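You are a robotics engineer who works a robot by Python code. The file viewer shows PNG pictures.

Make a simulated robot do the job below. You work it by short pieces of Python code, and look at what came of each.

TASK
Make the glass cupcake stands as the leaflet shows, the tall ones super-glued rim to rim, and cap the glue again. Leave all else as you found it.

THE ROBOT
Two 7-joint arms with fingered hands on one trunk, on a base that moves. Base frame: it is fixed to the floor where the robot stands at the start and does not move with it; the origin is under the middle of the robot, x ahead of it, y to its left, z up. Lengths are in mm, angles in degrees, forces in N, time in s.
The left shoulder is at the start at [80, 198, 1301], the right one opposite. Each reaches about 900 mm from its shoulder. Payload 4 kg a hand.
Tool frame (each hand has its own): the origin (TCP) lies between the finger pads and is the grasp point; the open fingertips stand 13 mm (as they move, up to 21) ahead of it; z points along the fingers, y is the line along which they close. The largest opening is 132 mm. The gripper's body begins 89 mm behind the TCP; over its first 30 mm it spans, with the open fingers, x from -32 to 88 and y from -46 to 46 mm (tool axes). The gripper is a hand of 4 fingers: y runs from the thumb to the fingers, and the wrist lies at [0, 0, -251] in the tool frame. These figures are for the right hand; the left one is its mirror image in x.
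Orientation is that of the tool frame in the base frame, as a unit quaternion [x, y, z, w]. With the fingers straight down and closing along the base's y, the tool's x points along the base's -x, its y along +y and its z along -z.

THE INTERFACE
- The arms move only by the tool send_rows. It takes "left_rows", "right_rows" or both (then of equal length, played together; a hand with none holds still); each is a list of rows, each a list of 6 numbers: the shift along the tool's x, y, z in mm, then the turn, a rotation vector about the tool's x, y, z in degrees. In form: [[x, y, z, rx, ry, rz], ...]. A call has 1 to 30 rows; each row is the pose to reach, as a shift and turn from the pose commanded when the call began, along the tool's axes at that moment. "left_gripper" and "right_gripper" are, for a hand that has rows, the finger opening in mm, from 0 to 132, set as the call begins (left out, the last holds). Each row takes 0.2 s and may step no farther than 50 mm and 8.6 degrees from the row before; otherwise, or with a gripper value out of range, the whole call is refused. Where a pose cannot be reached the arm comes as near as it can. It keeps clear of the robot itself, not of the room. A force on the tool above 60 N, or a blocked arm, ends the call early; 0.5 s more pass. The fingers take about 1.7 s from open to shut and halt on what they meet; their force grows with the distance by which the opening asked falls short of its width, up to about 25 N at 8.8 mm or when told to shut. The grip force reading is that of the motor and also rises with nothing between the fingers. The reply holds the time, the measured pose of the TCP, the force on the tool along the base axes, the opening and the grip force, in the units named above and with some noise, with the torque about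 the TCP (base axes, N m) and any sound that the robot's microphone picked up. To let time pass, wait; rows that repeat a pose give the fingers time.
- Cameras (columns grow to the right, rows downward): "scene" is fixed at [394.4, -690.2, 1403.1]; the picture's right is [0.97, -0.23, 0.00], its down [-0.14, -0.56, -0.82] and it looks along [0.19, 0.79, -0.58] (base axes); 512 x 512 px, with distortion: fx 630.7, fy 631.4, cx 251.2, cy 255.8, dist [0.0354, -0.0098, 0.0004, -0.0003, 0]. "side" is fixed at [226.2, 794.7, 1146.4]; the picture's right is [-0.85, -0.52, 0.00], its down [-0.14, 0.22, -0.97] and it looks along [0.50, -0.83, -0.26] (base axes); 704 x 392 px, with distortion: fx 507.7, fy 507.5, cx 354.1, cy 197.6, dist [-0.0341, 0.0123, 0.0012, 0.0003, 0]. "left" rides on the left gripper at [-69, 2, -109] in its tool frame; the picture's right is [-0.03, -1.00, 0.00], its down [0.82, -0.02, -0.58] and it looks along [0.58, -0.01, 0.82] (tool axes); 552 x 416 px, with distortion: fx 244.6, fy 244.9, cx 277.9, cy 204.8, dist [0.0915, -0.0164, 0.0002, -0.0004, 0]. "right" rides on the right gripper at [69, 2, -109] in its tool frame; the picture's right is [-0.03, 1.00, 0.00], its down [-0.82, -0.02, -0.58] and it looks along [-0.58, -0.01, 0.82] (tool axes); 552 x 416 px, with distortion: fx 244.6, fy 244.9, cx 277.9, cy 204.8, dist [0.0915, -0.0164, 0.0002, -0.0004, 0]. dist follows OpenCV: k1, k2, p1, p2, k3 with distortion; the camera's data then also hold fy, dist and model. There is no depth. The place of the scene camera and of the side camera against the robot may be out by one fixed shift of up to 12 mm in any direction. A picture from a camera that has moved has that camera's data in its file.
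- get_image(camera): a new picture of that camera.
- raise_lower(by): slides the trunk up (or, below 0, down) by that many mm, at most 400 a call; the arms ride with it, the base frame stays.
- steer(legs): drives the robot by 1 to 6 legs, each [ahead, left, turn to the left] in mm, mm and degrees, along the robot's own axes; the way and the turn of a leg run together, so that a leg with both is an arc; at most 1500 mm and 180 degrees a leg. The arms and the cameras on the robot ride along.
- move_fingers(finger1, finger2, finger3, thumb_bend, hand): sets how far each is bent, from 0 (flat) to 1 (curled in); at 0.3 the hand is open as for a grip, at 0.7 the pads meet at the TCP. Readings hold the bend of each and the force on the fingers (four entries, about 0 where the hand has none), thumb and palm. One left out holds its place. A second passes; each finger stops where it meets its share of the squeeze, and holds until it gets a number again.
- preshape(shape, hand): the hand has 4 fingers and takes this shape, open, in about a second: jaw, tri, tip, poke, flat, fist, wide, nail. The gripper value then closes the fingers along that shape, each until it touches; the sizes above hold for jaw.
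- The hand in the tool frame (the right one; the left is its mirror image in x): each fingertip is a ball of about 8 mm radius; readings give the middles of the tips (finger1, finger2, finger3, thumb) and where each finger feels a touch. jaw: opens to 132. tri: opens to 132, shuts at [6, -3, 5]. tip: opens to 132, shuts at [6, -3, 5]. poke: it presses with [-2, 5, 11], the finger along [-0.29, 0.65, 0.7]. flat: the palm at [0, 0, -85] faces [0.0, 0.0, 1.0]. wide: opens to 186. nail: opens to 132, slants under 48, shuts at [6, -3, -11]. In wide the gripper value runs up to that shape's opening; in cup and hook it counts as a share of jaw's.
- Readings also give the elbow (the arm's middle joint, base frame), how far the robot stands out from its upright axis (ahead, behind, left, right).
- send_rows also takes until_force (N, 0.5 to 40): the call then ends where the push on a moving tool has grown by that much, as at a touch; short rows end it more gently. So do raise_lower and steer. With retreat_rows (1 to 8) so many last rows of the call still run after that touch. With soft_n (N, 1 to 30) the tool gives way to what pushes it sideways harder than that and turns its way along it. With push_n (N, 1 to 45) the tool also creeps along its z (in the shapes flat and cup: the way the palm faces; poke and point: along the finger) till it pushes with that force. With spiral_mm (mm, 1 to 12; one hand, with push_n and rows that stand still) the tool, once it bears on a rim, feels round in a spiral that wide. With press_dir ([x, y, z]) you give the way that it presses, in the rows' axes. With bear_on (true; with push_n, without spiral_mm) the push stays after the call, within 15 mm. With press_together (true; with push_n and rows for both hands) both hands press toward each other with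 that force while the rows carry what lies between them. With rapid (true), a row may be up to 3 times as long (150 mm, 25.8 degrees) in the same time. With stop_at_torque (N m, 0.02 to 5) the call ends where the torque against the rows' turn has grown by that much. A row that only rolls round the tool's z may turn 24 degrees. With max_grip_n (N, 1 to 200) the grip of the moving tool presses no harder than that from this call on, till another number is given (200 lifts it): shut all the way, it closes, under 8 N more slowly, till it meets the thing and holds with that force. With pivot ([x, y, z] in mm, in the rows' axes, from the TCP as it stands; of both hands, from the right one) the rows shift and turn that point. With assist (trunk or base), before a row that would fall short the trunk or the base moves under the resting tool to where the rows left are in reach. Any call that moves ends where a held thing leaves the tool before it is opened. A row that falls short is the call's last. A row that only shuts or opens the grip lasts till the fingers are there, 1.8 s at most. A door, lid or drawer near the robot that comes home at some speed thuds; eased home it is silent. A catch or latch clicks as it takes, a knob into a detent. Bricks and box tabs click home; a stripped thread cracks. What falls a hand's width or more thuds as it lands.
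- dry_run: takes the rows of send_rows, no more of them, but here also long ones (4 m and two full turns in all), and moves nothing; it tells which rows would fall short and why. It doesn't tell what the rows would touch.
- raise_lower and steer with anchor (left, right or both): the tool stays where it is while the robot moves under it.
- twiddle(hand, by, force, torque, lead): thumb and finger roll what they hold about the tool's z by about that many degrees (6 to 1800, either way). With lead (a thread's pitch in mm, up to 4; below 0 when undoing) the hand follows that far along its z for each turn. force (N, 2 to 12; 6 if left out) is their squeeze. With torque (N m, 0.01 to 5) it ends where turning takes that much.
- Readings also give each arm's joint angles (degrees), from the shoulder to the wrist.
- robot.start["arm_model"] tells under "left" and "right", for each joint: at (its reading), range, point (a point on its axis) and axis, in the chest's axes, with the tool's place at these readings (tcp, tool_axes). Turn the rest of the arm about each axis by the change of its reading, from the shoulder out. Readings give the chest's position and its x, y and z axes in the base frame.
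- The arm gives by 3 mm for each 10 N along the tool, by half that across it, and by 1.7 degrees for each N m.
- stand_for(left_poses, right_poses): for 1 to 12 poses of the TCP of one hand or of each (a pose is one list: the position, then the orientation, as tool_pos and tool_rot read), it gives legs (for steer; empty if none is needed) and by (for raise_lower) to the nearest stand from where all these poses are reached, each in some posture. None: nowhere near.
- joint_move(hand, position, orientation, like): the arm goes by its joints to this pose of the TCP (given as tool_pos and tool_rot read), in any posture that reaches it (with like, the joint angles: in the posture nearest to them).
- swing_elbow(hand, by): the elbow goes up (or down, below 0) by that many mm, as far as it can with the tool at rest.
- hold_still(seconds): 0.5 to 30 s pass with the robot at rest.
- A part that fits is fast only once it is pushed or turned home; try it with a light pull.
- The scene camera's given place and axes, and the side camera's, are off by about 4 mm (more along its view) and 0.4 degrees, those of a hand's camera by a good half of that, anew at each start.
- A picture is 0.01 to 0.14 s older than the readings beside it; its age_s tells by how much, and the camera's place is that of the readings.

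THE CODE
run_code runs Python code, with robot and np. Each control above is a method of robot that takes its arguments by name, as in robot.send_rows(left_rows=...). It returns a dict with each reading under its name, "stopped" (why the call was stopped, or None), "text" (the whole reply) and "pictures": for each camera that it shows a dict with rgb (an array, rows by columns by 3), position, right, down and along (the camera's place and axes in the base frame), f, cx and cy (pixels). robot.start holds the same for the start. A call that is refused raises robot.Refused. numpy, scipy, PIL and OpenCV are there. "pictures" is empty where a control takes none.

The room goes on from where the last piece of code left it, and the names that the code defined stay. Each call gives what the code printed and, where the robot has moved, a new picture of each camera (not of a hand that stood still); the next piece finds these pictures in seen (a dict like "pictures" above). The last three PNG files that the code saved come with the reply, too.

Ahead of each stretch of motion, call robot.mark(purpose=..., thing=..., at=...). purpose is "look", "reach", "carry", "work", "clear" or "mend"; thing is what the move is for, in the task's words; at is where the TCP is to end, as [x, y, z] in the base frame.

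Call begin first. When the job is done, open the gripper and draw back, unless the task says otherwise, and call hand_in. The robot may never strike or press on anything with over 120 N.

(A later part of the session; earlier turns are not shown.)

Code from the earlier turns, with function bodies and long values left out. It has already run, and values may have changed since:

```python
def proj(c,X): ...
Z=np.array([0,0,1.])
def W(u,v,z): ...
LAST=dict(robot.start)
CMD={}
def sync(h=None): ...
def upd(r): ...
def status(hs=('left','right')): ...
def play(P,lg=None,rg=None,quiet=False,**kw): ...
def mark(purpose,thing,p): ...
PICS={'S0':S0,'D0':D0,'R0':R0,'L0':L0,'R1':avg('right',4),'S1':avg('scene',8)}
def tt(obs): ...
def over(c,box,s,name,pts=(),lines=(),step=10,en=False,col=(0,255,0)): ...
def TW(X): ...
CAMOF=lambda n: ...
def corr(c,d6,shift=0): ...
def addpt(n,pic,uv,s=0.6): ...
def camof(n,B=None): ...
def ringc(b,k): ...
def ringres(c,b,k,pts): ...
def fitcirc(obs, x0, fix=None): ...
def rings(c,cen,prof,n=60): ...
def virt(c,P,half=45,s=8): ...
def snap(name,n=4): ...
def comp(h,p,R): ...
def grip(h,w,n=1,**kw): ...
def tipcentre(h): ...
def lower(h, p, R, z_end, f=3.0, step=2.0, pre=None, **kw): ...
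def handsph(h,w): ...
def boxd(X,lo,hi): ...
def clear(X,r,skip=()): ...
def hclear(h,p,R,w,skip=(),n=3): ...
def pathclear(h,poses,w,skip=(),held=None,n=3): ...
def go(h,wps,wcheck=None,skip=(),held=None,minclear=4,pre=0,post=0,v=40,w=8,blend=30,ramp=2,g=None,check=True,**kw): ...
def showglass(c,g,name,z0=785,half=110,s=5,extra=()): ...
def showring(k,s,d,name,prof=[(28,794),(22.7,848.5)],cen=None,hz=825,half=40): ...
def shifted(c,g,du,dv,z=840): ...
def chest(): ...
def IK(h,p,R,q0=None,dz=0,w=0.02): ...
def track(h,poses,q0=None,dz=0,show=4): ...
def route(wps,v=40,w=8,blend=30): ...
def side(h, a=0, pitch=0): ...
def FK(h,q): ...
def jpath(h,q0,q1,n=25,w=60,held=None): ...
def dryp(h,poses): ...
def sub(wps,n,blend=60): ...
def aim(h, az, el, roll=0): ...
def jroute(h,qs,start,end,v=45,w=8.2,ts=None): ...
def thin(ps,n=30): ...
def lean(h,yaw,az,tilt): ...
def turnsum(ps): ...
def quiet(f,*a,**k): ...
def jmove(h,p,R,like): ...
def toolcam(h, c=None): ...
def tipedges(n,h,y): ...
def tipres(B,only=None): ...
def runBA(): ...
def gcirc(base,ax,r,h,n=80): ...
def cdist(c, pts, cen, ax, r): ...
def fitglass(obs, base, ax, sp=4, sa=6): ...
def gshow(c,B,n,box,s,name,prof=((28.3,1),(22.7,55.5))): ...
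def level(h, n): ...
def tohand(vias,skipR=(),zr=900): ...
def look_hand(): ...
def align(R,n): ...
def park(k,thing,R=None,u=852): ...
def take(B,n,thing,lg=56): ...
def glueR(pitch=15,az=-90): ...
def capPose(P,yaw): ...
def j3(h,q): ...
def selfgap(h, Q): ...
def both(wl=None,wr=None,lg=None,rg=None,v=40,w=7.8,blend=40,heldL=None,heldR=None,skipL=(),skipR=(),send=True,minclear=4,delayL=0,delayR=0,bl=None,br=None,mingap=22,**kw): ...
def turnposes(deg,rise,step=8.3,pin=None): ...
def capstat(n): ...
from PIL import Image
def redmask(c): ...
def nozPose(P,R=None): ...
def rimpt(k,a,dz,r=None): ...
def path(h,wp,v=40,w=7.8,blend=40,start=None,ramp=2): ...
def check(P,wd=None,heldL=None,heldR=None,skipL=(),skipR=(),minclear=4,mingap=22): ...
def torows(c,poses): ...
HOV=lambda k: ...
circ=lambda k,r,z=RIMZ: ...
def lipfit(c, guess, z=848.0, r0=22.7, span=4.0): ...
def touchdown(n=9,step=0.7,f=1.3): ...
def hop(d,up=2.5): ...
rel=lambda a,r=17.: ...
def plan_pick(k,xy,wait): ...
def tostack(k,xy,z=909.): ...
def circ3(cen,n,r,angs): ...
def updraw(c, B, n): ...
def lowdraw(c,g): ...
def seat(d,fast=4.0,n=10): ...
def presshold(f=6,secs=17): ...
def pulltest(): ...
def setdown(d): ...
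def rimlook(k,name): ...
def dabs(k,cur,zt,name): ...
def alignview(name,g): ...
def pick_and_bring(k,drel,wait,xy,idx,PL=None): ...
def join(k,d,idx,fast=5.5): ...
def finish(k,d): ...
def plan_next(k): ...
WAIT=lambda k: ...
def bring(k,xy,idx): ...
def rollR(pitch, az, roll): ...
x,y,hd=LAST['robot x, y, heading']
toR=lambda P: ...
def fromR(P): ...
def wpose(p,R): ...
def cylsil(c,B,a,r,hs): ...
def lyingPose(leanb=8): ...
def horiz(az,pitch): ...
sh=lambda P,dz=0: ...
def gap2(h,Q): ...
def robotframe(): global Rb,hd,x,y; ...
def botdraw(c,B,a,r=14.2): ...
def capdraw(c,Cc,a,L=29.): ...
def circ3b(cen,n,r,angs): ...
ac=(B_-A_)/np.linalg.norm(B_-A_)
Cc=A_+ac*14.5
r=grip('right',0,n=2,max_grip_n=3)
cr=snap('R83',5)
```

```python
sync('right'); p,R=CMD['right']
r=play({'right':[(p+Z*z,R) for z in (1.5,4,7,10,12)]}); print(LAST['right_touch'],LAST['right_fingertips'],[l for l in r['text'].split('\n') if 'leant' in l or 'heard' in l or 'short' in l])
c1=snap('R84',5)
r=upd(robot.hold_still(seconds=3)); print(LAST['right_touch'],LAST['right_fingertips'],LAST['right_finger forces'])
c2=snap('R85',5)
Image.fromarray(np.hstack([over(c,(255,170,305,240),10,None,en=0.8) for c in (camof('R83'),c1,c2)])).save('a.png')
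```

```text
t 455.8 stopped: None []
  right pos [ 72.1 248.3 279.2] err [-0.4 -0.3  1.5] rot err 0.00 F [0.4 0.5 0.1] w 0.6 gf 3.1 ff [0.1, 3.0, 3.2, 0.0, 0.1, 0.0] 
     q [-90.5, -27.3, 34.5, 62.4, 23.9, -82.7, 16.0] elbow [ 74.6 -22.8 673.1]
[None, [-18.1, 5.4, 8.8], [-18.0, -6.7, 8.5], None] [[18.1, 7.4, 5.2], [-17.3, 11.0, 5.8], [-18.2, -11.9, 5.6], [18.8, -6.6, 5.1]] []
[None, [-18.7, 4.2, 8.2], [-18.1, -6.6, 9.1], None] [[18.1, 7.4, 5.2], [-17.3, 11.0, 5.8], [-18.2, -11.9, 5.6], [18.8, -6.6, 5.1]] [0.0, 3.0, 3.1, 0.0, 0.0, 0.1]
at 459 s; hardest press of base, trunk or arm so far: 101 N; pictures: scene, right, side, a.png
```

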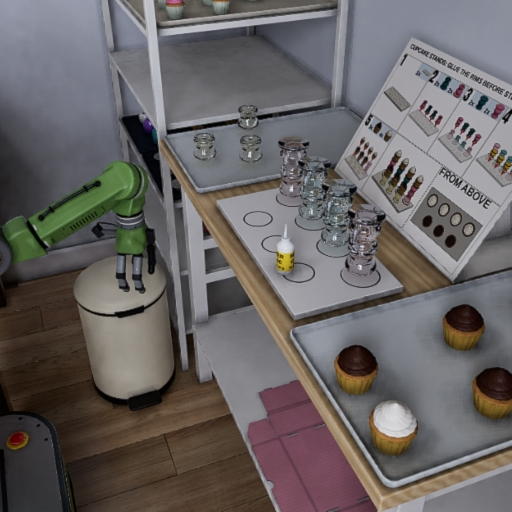

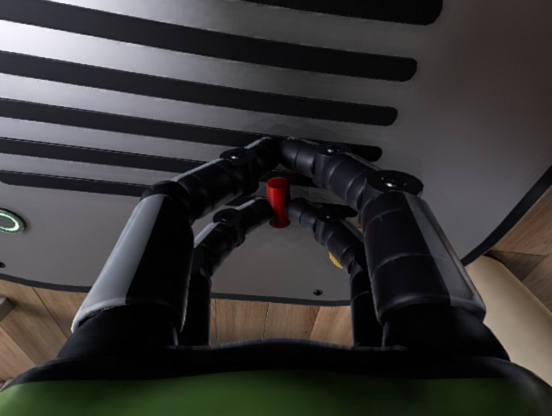

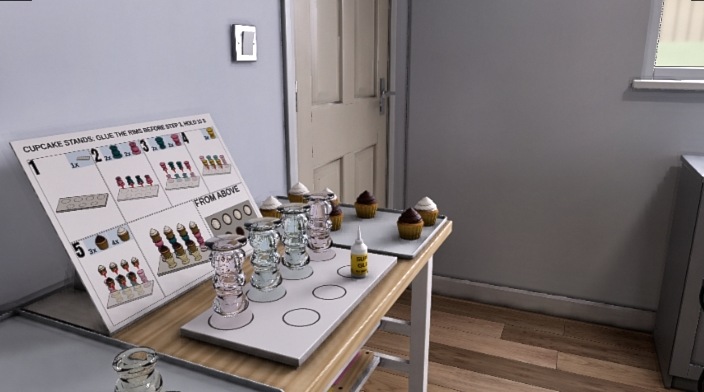

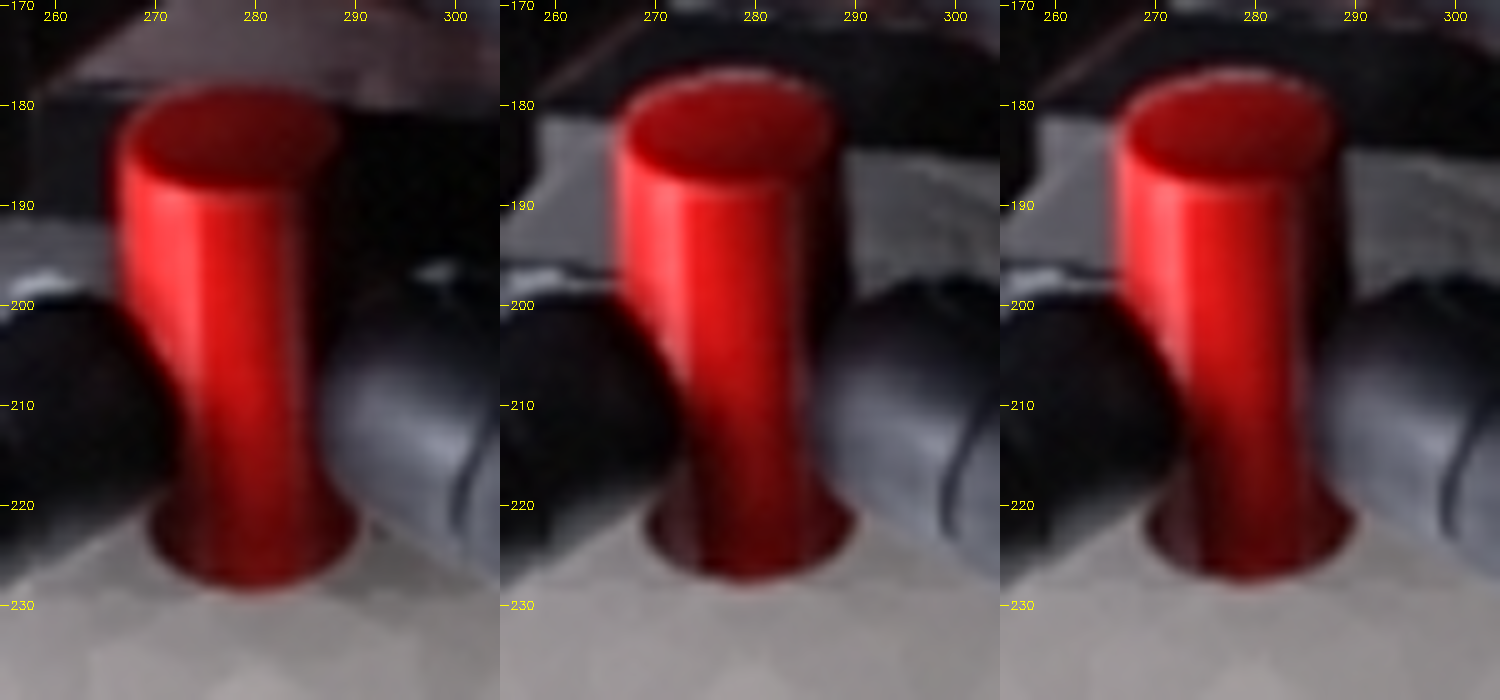

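```python
def redc(c,box=(258,168,300,236)):
    f=c['f32'][box[1]:box[3],box[0]:box[2]]; m=np.clip((f[...,0]-np.maximum(f[...,1],f[...,2]))/(f[...,0]+8)-0.25,0,0.35); Y,X=np.mgrid[box[1]:box[3],box[0]:box[2]]
    return np.array([(m*X).sum()/m.sum(),(m*Y).sum()/m.sum(),m.sum()])
np.set_printoptions(precision=3); print(redc(c1),redc(c2),redc(camof('R83'))); np.set_printoptions(precision=1)
NT=np.array([653.7,17.7,882.4]); CO=np.array([-32.7,0,12.5])
Rh=horiz(55,0); hov=(NT+Z*7-Rh@CO,Rh); print(hov[0])
pre=(hov[0]-Rh[:,2]*45+Z*18-[230,0.8,0],Rh)
qA,e1,a1=IK('right',*pre,np.array([50,-25,45,45,119,-125,10.]),400,w=0.05); print(qA,e1,a1)
q0=np.array(LAST['right_joint angles'])
for s in np.linspace(0,1,7):
    q=q0+(qA-q0)*s; pp,RRr=FK('right',q); print(np.round(q),np.round(pp+[0,0,400]),np.round(RRr[:,2],2),round(selfgap('right',[q])[0]),round(gap2('right',[q])[0]))
```

```text
[277.454 199.465 313.389] [277.459 199.511 313.269] [277.555 201.401 328.756]
[646.5   7.5 922.1]
[  53.8  -27.6   51.8   42.1  133.7 -136.3   26.5] 0.029552224822126234 0.0036120587384541997
[-90. -27.  34.  62.  24. -83.  16.] [ 71. 248. 679.] [-0. -0. -1.] 110 149
[-66. -27.  37.  59.  42. -92.  18.] [107. 231. 690.] [-0.3 -0.  -1. ] 97 124
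[ -42.  -27.   40.   56.   60. -101.   20.] [148. 230. 719.] [-0.5  0.2 -0.8] 78 94
[ -18.  -27.   43.   52.   79. -110.   21.] [213. 225. 764.] [-0.5  0.6 -0.7] 51 62
[   6.  -27.   46.   49.   97. -118.   23.] [295. 186. 820.] [-0.2  0.9 -0.5] 32 34
[  30.  -28.   49.   45.  115. -127.   25.] [366.  97. 880.] [ 0.2  1.  -0.2] 41 21
[  54.  -28.   52.   42.  134. -136.   27.] [391. -30. 940.] [0.6 0.8 0. ] 63 32
at 459 s; hardest press of base, trunk or arm so far: 101 N; pictures: none, as the robot has not moved
```

```python
mark('mend','glue cap',hov[0])
r=upd(robot.raise_lower(by=400)); sync('left'); sync('right'); status(('right',)); assert not r['stopped']
c=snap('R86',3); np.set_printoptions(precision=2); print(redc(c)); np.set_printoptions(precision=1)
q0=np.array(LAST['right_joint angles']); wps=[]
for s in np.linspace(0,1,9)[1:-1]:
    q=q0+(qA-q0)*s; b=np.exp(-((s-0.78)/0.25)**2); q=q+b*np.array([0,11,-4,-10,0,0,0]); wps.append(FK('right',q))
PR=path('right',wps+[pre],blend=20,v=36,w=7.5)
P={'right':PR}; ok,dm=check(P); Q=quiet(track,'right',PR); print(ok,np.round(gap2('right',Q)))
```

```text
t 464.0 stopped: None []
  right pos [ 71.4 247.8 679.4] err [0. 0. 0.] rot err 0.00 F [-0.3  0.   0.3] w 0.6 gf 3.0 ff [0.1, 3.0, 3.1, 0.0, 0.1, 0.0] 
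     q [-90.7, -27.9, 35.5, 62.0, 23.9, -82.8, 16.2] elbow [  75.4  -22.5 1067.9]
[277.77 199.94 332.61]
right 26 rows [(173.4, 'table'), (207.7, ('b', 0)), (219.3, ('c', 'C1'))] column gap 43 end q [  54.  -28.   53.   42.  134. -136.   27.]
hand to hand min 205.0 at row 8 end 397.0
['every row is in reach']
True [149. 145. 140. 133. 127. 120. 112. 104.  96.  88.  80.  72.  65.  59.  54.  52.  50.  49.  51.  47.  46.  45.  37.  32.  31.  31.]
at 464 s; hardest press of base, trunk or arm so far: 101 N; pictures: scene, right, left, side
```

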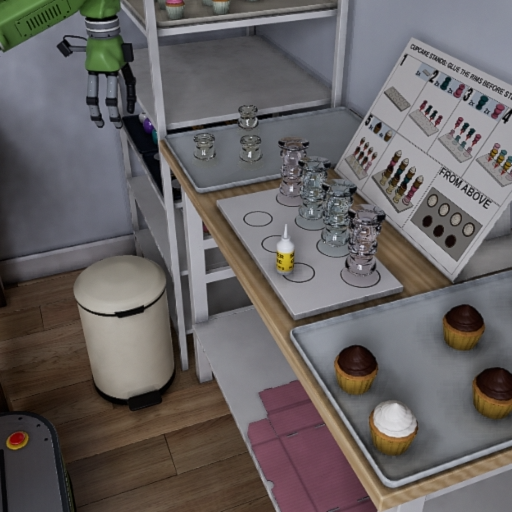

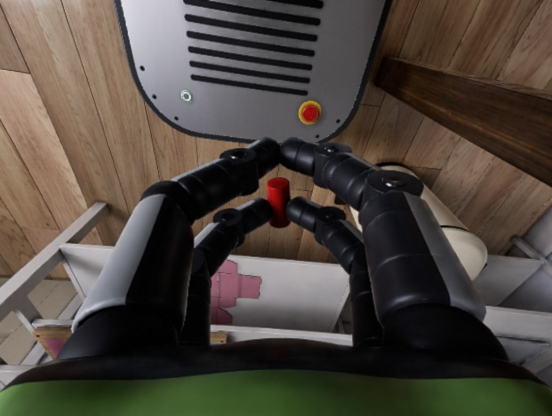

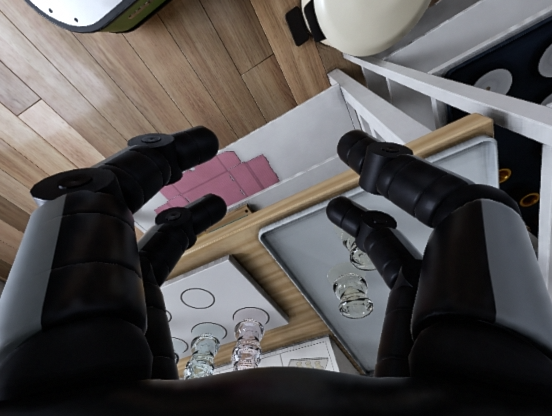

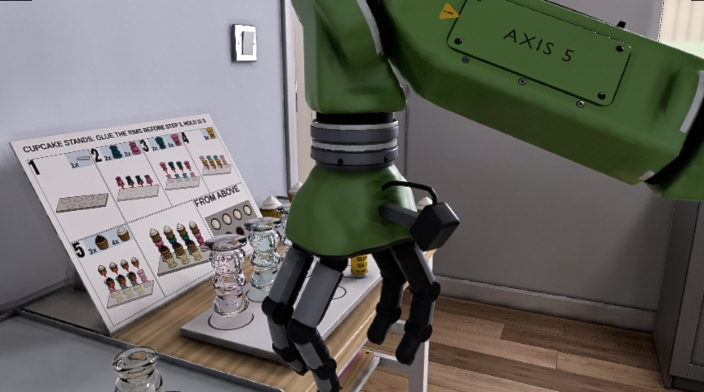

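```python
assert ok
r=play(P); print([l for l in r['text'].split('\n') if 'leant' in l or 'heard' in l]); assert not r['stopped']
c=snap('R87',2); np.set_printoptions(precision=2); print(redc(c)); np.set_printoptions(precision=1); assert LAST['right_finger forces'][1]>1.5
r=upd(robot.steer(legs=[[230,0,0]])); sync('left'); sync('right'); status(); robotframe(); print(x,y,hd,LAST['chest position'],[l for l in r['text'].split('\n') if 'heard' in l or 'bump' in l])
cr=snap('R88',5); cs=snap('S88',6); cd=snap('D88',6)
pr,Rr_=PICS['R88']['tool']['right']; co=pr+Rr_@CO
def crop(c,P,hw,hh,s,**k):
    uv=proj(c,W(*P))[0].astype(int); return over(c,(max(0,uv[0]-hw),max(0,uv[1]-hh),uv[0]+hw,uv[1]+hh),s,None,en=0.8,**k)
mid=(co+NT)/2
Image.fromarray(np.hstack([crop(cs,mid,45,45,8,pts=proj(cs,TW([co,NT]))),crop(cd,mid,45,45,8,pts=proj(cd,TW([co,NT])))])).save('a.png')
over(cr,(240,130,320,260),7,'b.png',en=0.8,pts=proj(cr,TW([co,NT])))
```

```text
t 470.1 stopped: None []
  right pos [391.8 -29.9 941.5] err [1.  0.3 1.4] rot err 0.24 F [-0.1  0.1 -0.1] w 0.3 gf 3.0 ff [0.1, 2.6, 2.8, 0.1, 0.0, 0.0] 
     q [53.9, -29.0, 54.7, 40.9, 134.0, -137.0, 26.8] elbow [  91.8  -20.6 1095.8]
[]
[278.83 199.96 330.99]
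t 478.9 stopped: None []
  left pos [700.  440.5 935.2] err [0. 0. 0.] rot err 0.00 F [-0.1 -0.3  0.1] w 55.0 gf 0.0 ff [0.0, 0.0, 0.0, 0.1, 0.0, 0.0] 
     q [6.8, -12.4, 53.6, 69.5, 56.4, -143.2, -70.7] elbow [ 404.8  405.8 1111.8]
  right pos [618.7 -29.7 942.3] err [0. 0. 0.] rot err 0.00 F [-0.1  0.1 -1. ] w 0.3 gf 2.9 ff [0.1, 2.7, 2.8, 0.0, 0.1, 0.0] 
     q [54.0, -29.1, 54.7, 40.9, 134.1, -137.1, 26.9] elbow [ 318.1  -20.6 1096.4]
196.3 220.4 7.469696550372504 [196.3, 220.4, 1378.7] []
at 479 s; hardest press of base, trunk or arm so far: 101 N; pictures: scene, right, left, side, a.png, b.png
```

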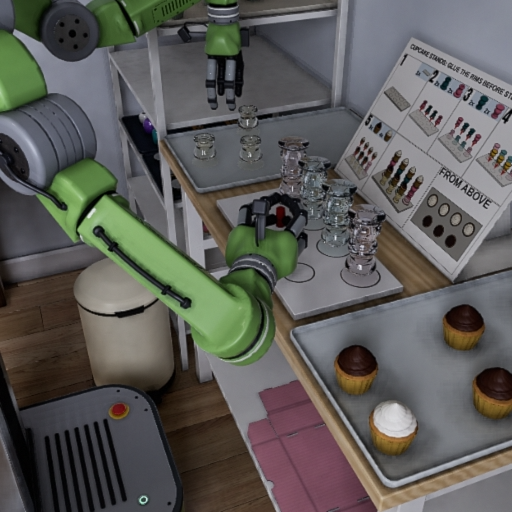

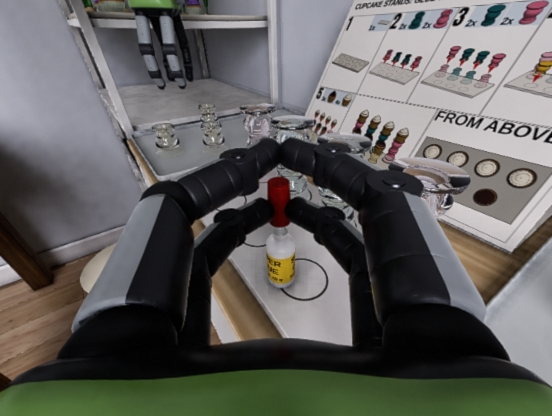

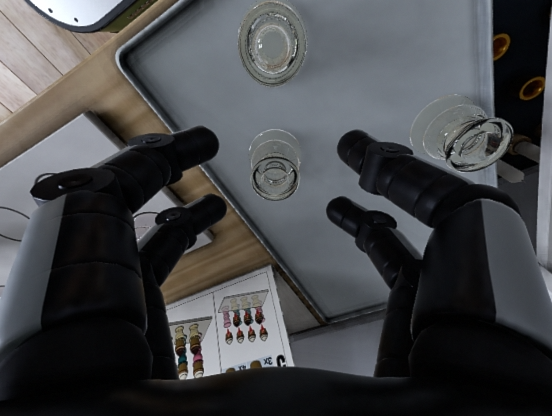

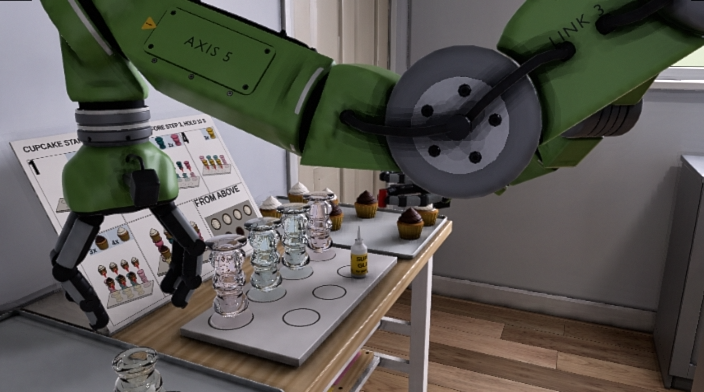

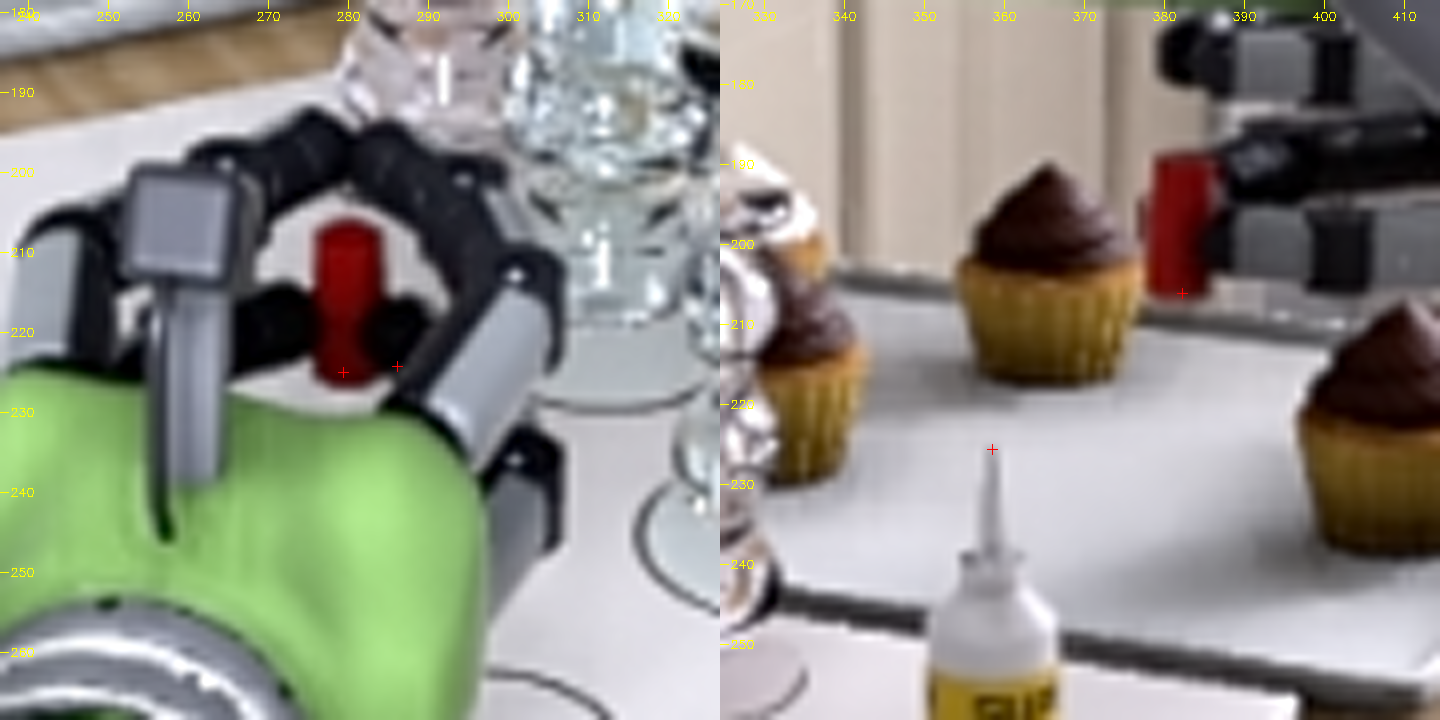

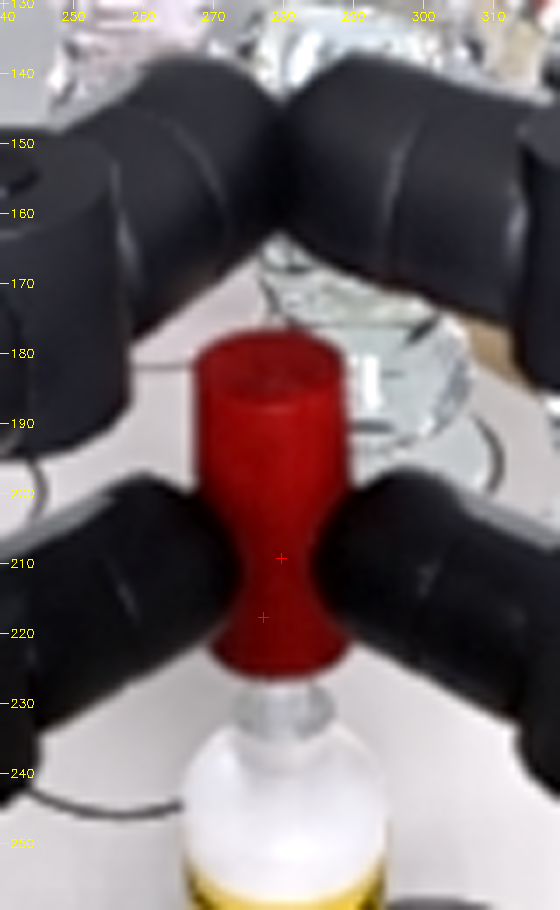

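```python
t=comp('right',NT+Z*6.5-Rh@np.array([-32.7,0.5,13.0]),Rh)
PR=path('right',[(t[0]+Z*9-Rh[:,2]*6,t[1]),t],v=14,blend=8)
r=play({'right':PR})
cr=snap('R89',5); cs=snap('S89',8); cd=snap('D89',8)
pr,Rr_=PICS['R89']['tool']['right']; co=pr+Rr_@CO
Image.fromarray(np.hstack([crop(cs,NT,22,34,13),crop(cd,NT,22,34,13)])).save('a.png')
over(cr,(250,165,310,290),8,'b.png',en=0.8,pts=proj(cr,TW([co,NT,NT-Z*23.6])))
```

```text
t 480.5 stopped: None []
  right pos [647.9   7.5 919.5] err [ 2.   0.1 -2.1] rot err 0.21 F [0.  0.1 0.6] w 0.3 gf 3.0 ff [0.0, 2.7, 2.8, 0.1, 0.0, 0.0] 
     q [45.1, -27.2, 49.5, 41.6, 128.0, -122.5, 16.1] elbow [ 320.4  -19.  1086.6]
at 480 s; hardest press of base, trunk or arm so far: 101 N; pictures: scene, right, side, a.png, b.png
```

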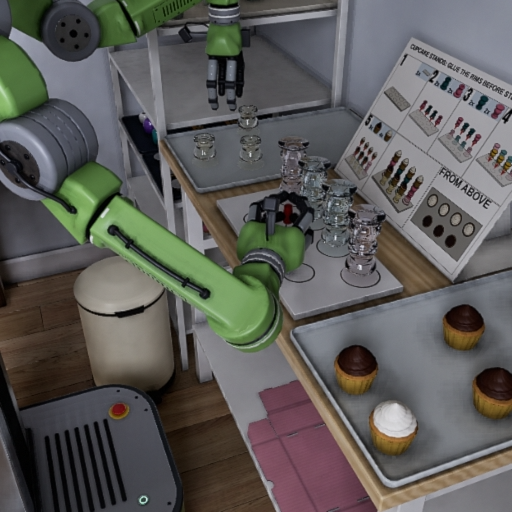

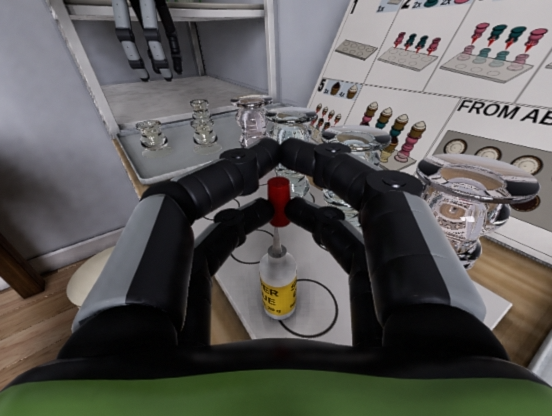

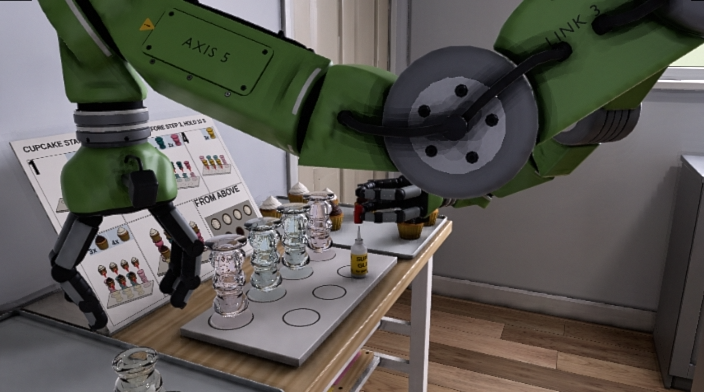

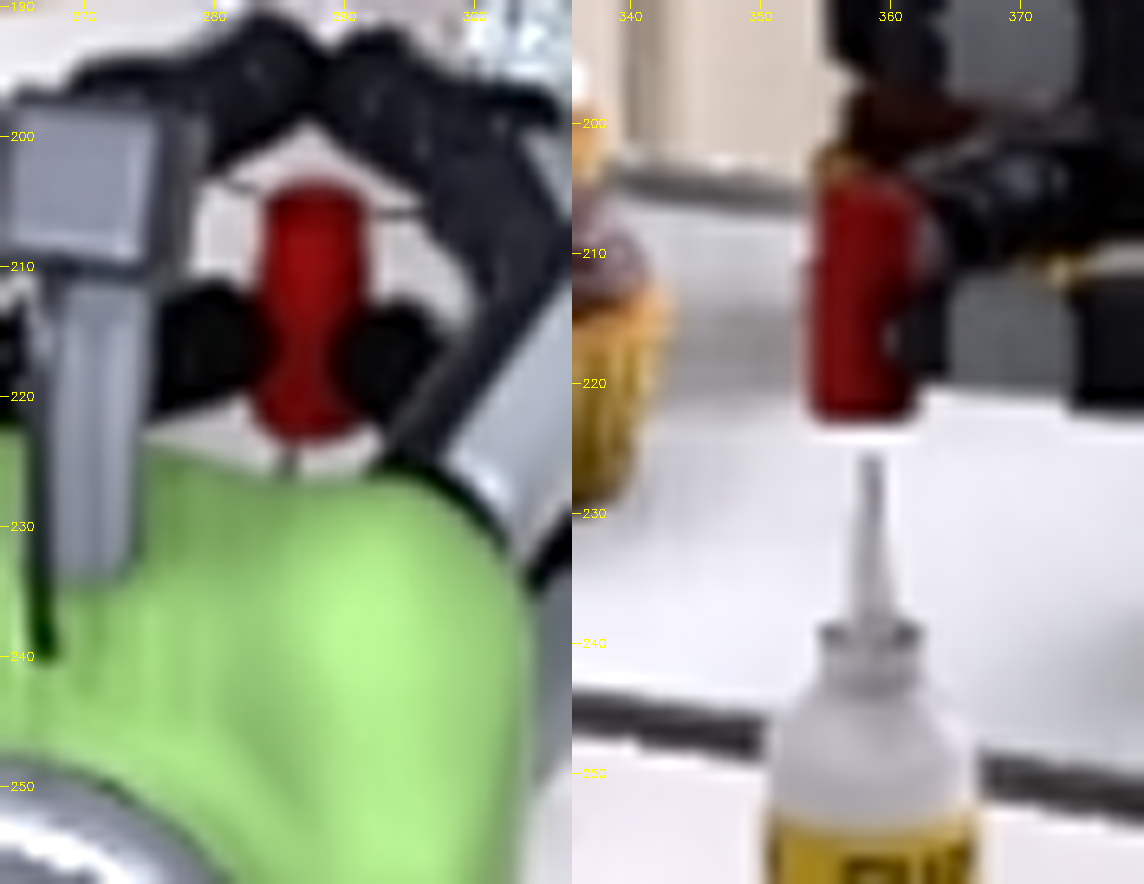

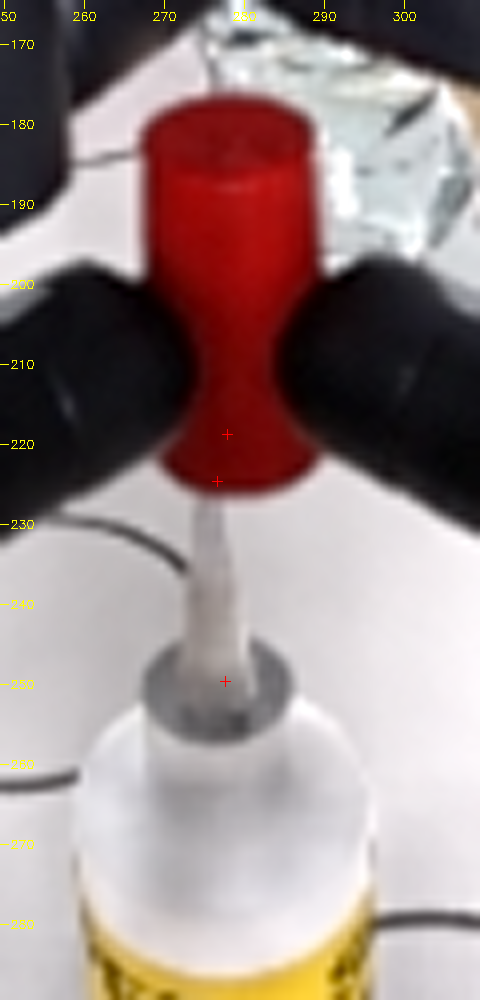

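```python
p,R=CMD['right']; d=np.array([-1.9,1.3,0])
mark('work','glue cap',p+d-Z*22)
poses=[(p+d*0.7,R),(p+d,R),(p+d-Z*1.5,R)]+[(p+d-Z*z,R) for z in (4.5,8.5,13,17,20,22)]
r=play({'right':poses}); print([l for l in r['text'].split('\n') if 'heard' in l])
c1=snap('R90',1)
r=grip('right',34,n=2); print([l for l in r['text'].split('\n') if 'heard' in l])
cr=snap('R91',4); cd=snap('D91',8); cs=snap('S91',6)
Image.fromarray(np.hstack([over(c1,(245,165,315,300),6,None,en=0.8),over(cr,(245,165,315,300),6,None,en=0.8)])).save('b.png')
Image.fromarray(np.hstack([crop(camof('D89'),NT-Z*20,22,34,13),crop(cd,NT-Z*20,22,34,13)])).save('a.png')
```

```text
t 482.5 stopped: None []
  right pos [645.6   8.9 898.3] err [ 1.7  0.2 -1.3] rot err 0.36 F [ 0.  -0.5 -0.8] w 0.3 gf 2.8 ff [0.0, 2.6, 2.7, 0.0, 0.0, 0.0] 
     q [45.2, -23.6, 45.3, 38.5, 127.3, -122.1, 12.1] elbow [ 329.1  -20.5 1084.5]
[]
t 483.7 stopped: None []
  right pos [645.6   9.  898.4] err [ 1.7  0.3 -1.2] rot err 0.39 F [ 0.1 -0.  -0.2] w 32.6 gf 0.0 ff [0.1, 0.0, 0.0, 0.0, 0.0, 0.0] 
     q [45.2, -23.7, 45.4, 38.5, 127.2, -122.1, 12.2] elbow [ 329.1  -20.5 1084.5]
   tips [[17.6, 25.6, 4.6], [-18.3, 25.9, 6.4], [-17.3, -24.9, 4.7], [18.6, -25.6, 5.9]]
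[]
at 484 s; hardest press of base, trunk or arm so far: 101 N; pictures: scene, right, side, b.png, a.png
```

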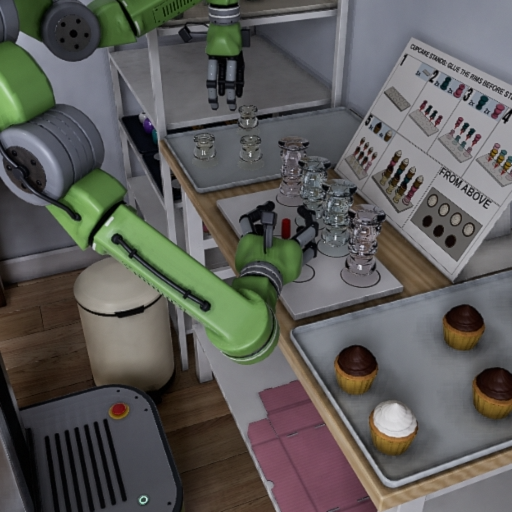

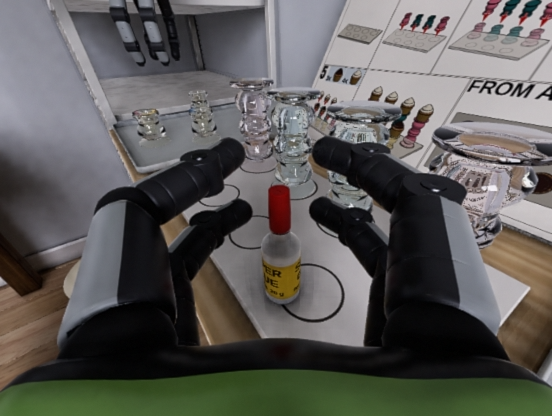

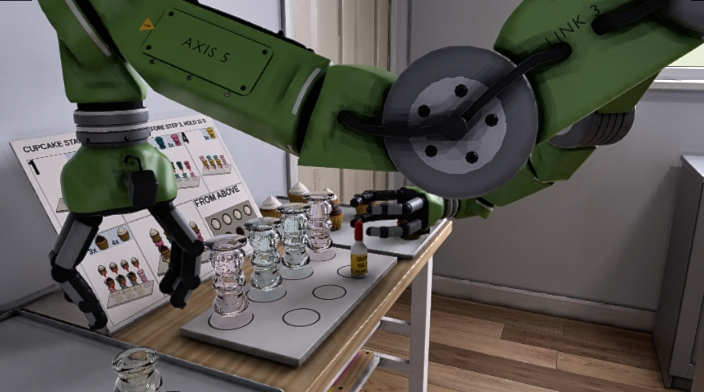

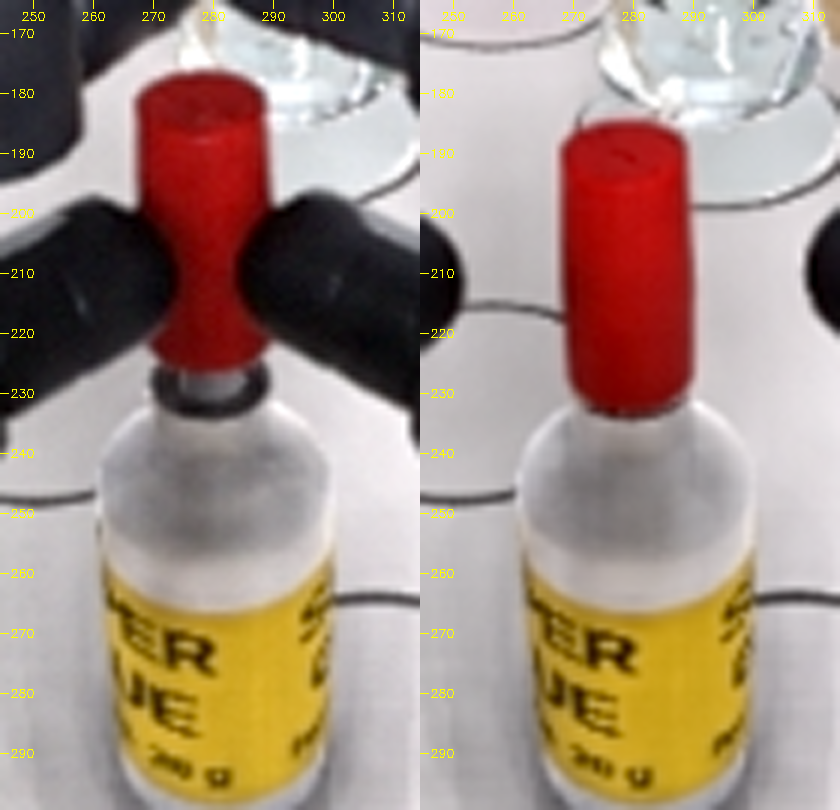

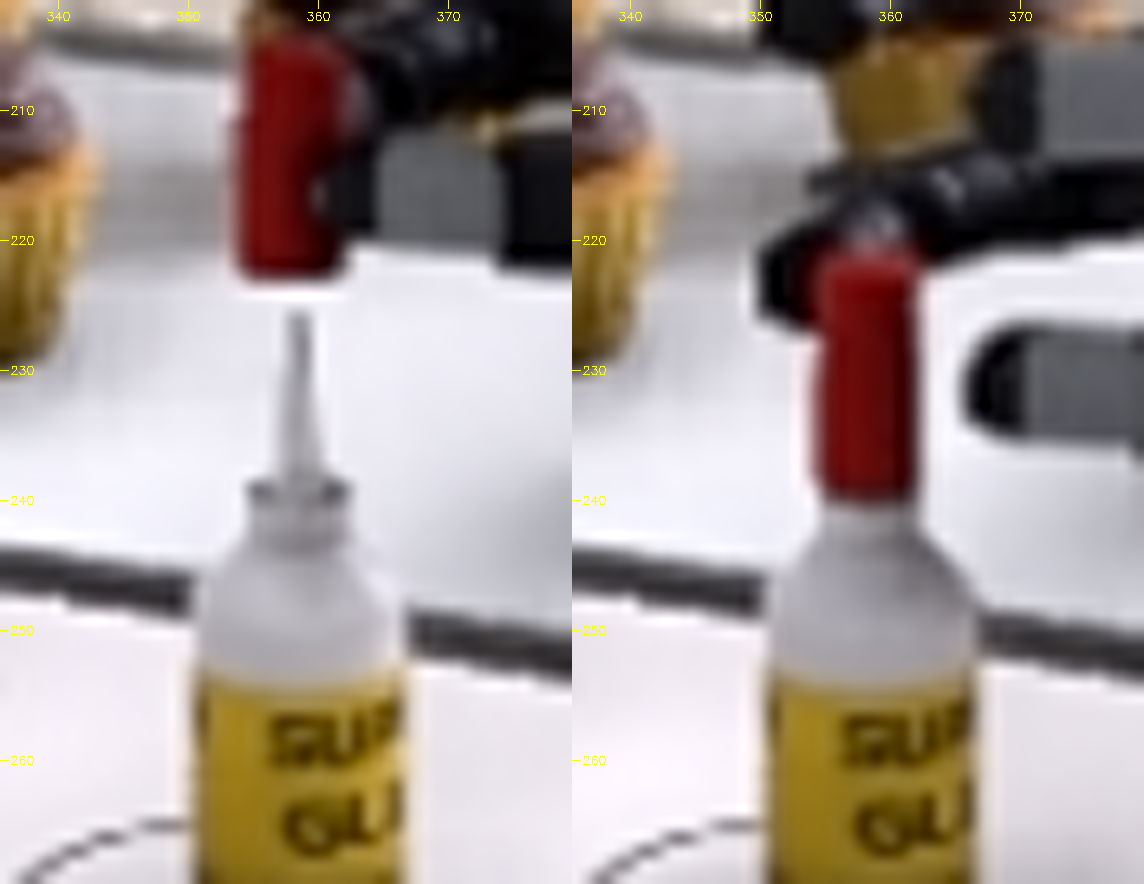

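```python
ct,res=tt([(cr,(278.3,189.7)),(cd,(358.5,221.8))]); pr,Rr_=PICS['R91']['tool']['right']; ctool=Rr_.T@(ct-pr); print(ct,res,ctool)
p,R=CMD['right']; dx=ctool[0]+26+6; dzt=ctool[2]-4.2; dy=ctool[1]*0.5
print(dx,dy,dzt)
up_=(p+R@np.array([dx,0,0]),R); ov=(p+R@np.array([dx,dy,dzt]),R)
play({'right':[(p+R@np.array([dx*0.35,0,0]),R),(p+R@np.array([dx*0.8,0,dzt*0.2]),R),(p+R@np.array([dx,dy*0.7,dzt*0.7]),R),ov]},quiet=True)
grip('right',0,n=1,max_grip_n=16)
cr=snap('R92',4); cd=snap('D92',8); cs=snap('S92',6)
over(cr,(245,165,315,300),6,'b.png',en=0.8)
Image.fromarray(np.hstack([crop(cs,NT,22,34,13),crop(cd,NT,22,34,13)])).save('a.png')
```

```text
[653.   18.6 889.1] [0.5 0.5] [-9.2  0.6 12.1]
22.7679193302493 0.291191886027516 7.917511428006995
t 486.5 stopped: None []
  right pos [651.8  13.8 920.4] err [ 3.1 -1.1 -2. ] rot err 0.36 F [-0.1 -0.2  0.4] w 0.0 gf 15.6 ff [0.0, 0.1, 0.1, 0.0, 0.1, 0.0] 
     q [43.5, -28.1, 49.5, 42.7, 127.5, -120.2, 15.1] elbow [ 317.6  -11.8 1088.8]
   tips [[18.1, 7.3, 6.6], [-17.6, 5.8, 6.2], [-18.3, -6.7, 5.1], [19.1, -5.5, 5.5]]
at 487 s; hardest press of base, trunk or arm so far: 101 N; pictures: scene, right, side, b.png, a.png
```

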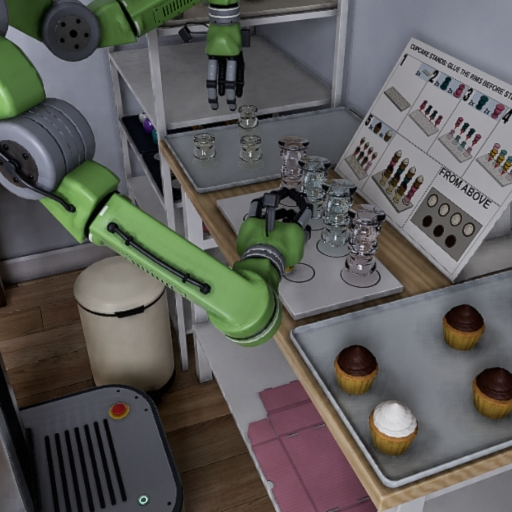

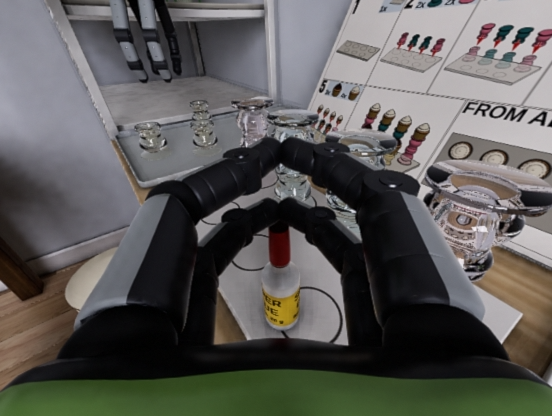

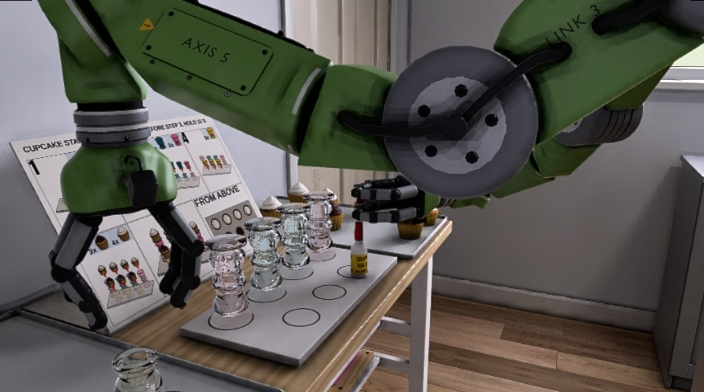

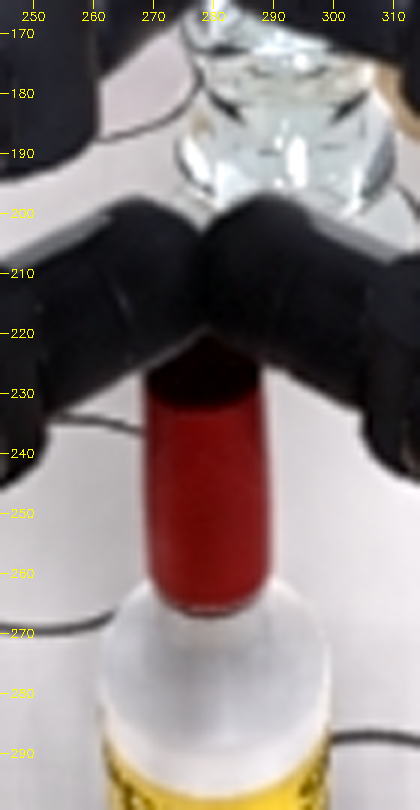

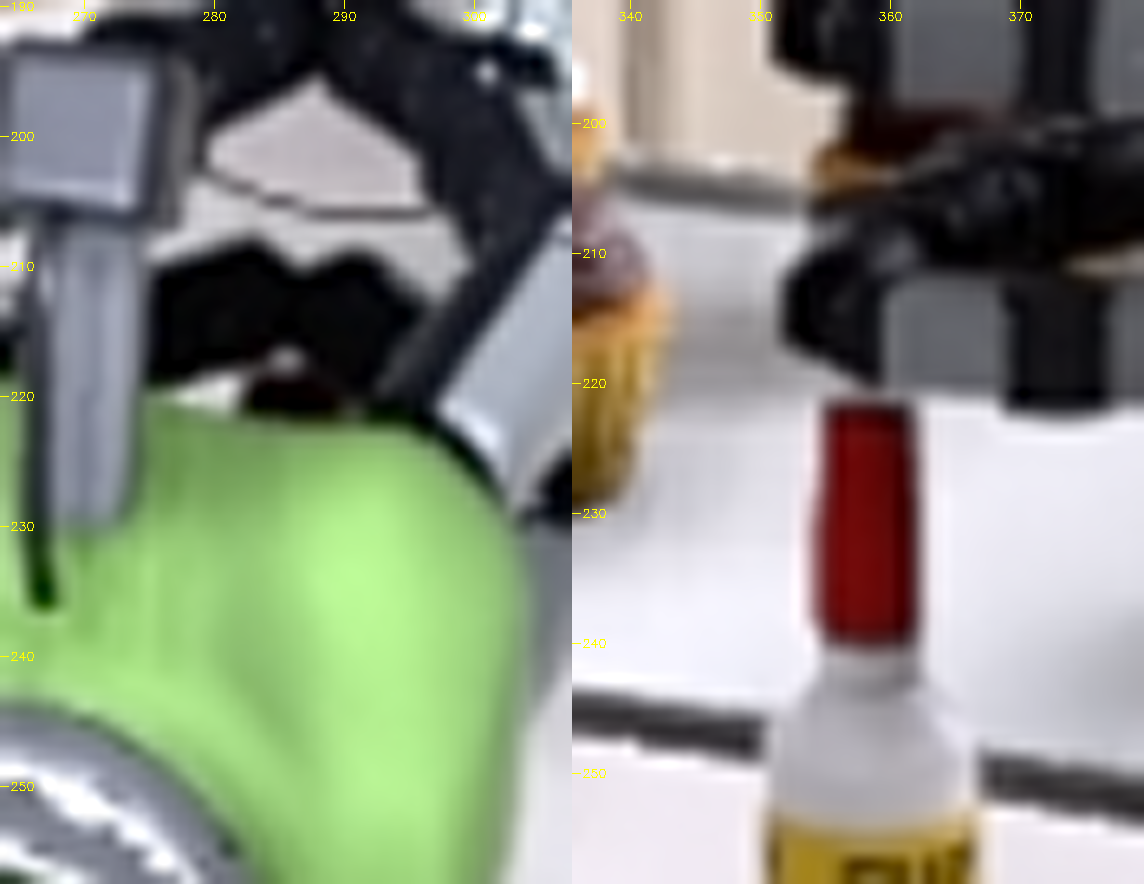

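```python
p,R=CMD['right']; PRESS0=(p.copy(),R.copy())
mark('work','glue cap',p-Z*9)
r=play({'right':[(p-Z*z,R) for z in [2.0,3.5]+list(3.5+0.9*np.arange(1,13))]},until_force=15); print([l for l in r['text'].split('\n') if 'heard' in l or 'stopped' in l],LAST['right_fingertips'],LAST['right_touch'])
cr=snap('R93',4); cd=snap('D93',8)
over(cr,(245,165,315,300),6,'b.png',en=0.8)
Image.fromarray(np.hstack([crop(camof('D92'),NT-Z*10,22,34,13),crop(cd,NT-Z*10,22,34,13)])).save('a.png')
```

```text
t 489.9 stopped: stopped in row 14 (right hand): the force on the tool changed by as much as was asked; the commanded pose now lies on the row's line, as far along as the tool got ['heard: snap']
  right pos [652.5  13.4 914.2] err [0. 0. 0.] rot err 0.00 F [ 0.1 -0.1  5.5] w 0.0 gf 15.2 ff [0.1, 0.1, 0.0, 0.0, 0.1, 0.0] 
     q [43.4, -26.4, 47.9, 41.4, 127.3, -119.9, 13.7] elbow [ 318.   -16.1 1085.1]
['heard: snap', "stopped in row 14 (right hand): the force on the tool changed by as much as was asked; the commanded pose now lies on the row's line, as far along as the tool got"] [[18.1, 6.7, 5.0], [-18.0, 3.8, 4.7], [-18.8, -6.8, 5.2], [18.3, -4.6, 4.1]] [None, [-18.3, 5.2, 8.6], [-18.0, -6.6, 8.7], None]
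at 490 s; hardest press of base, trunk or arm so far: 101 N; pictures: scene, right, side, b.png, a.png
```

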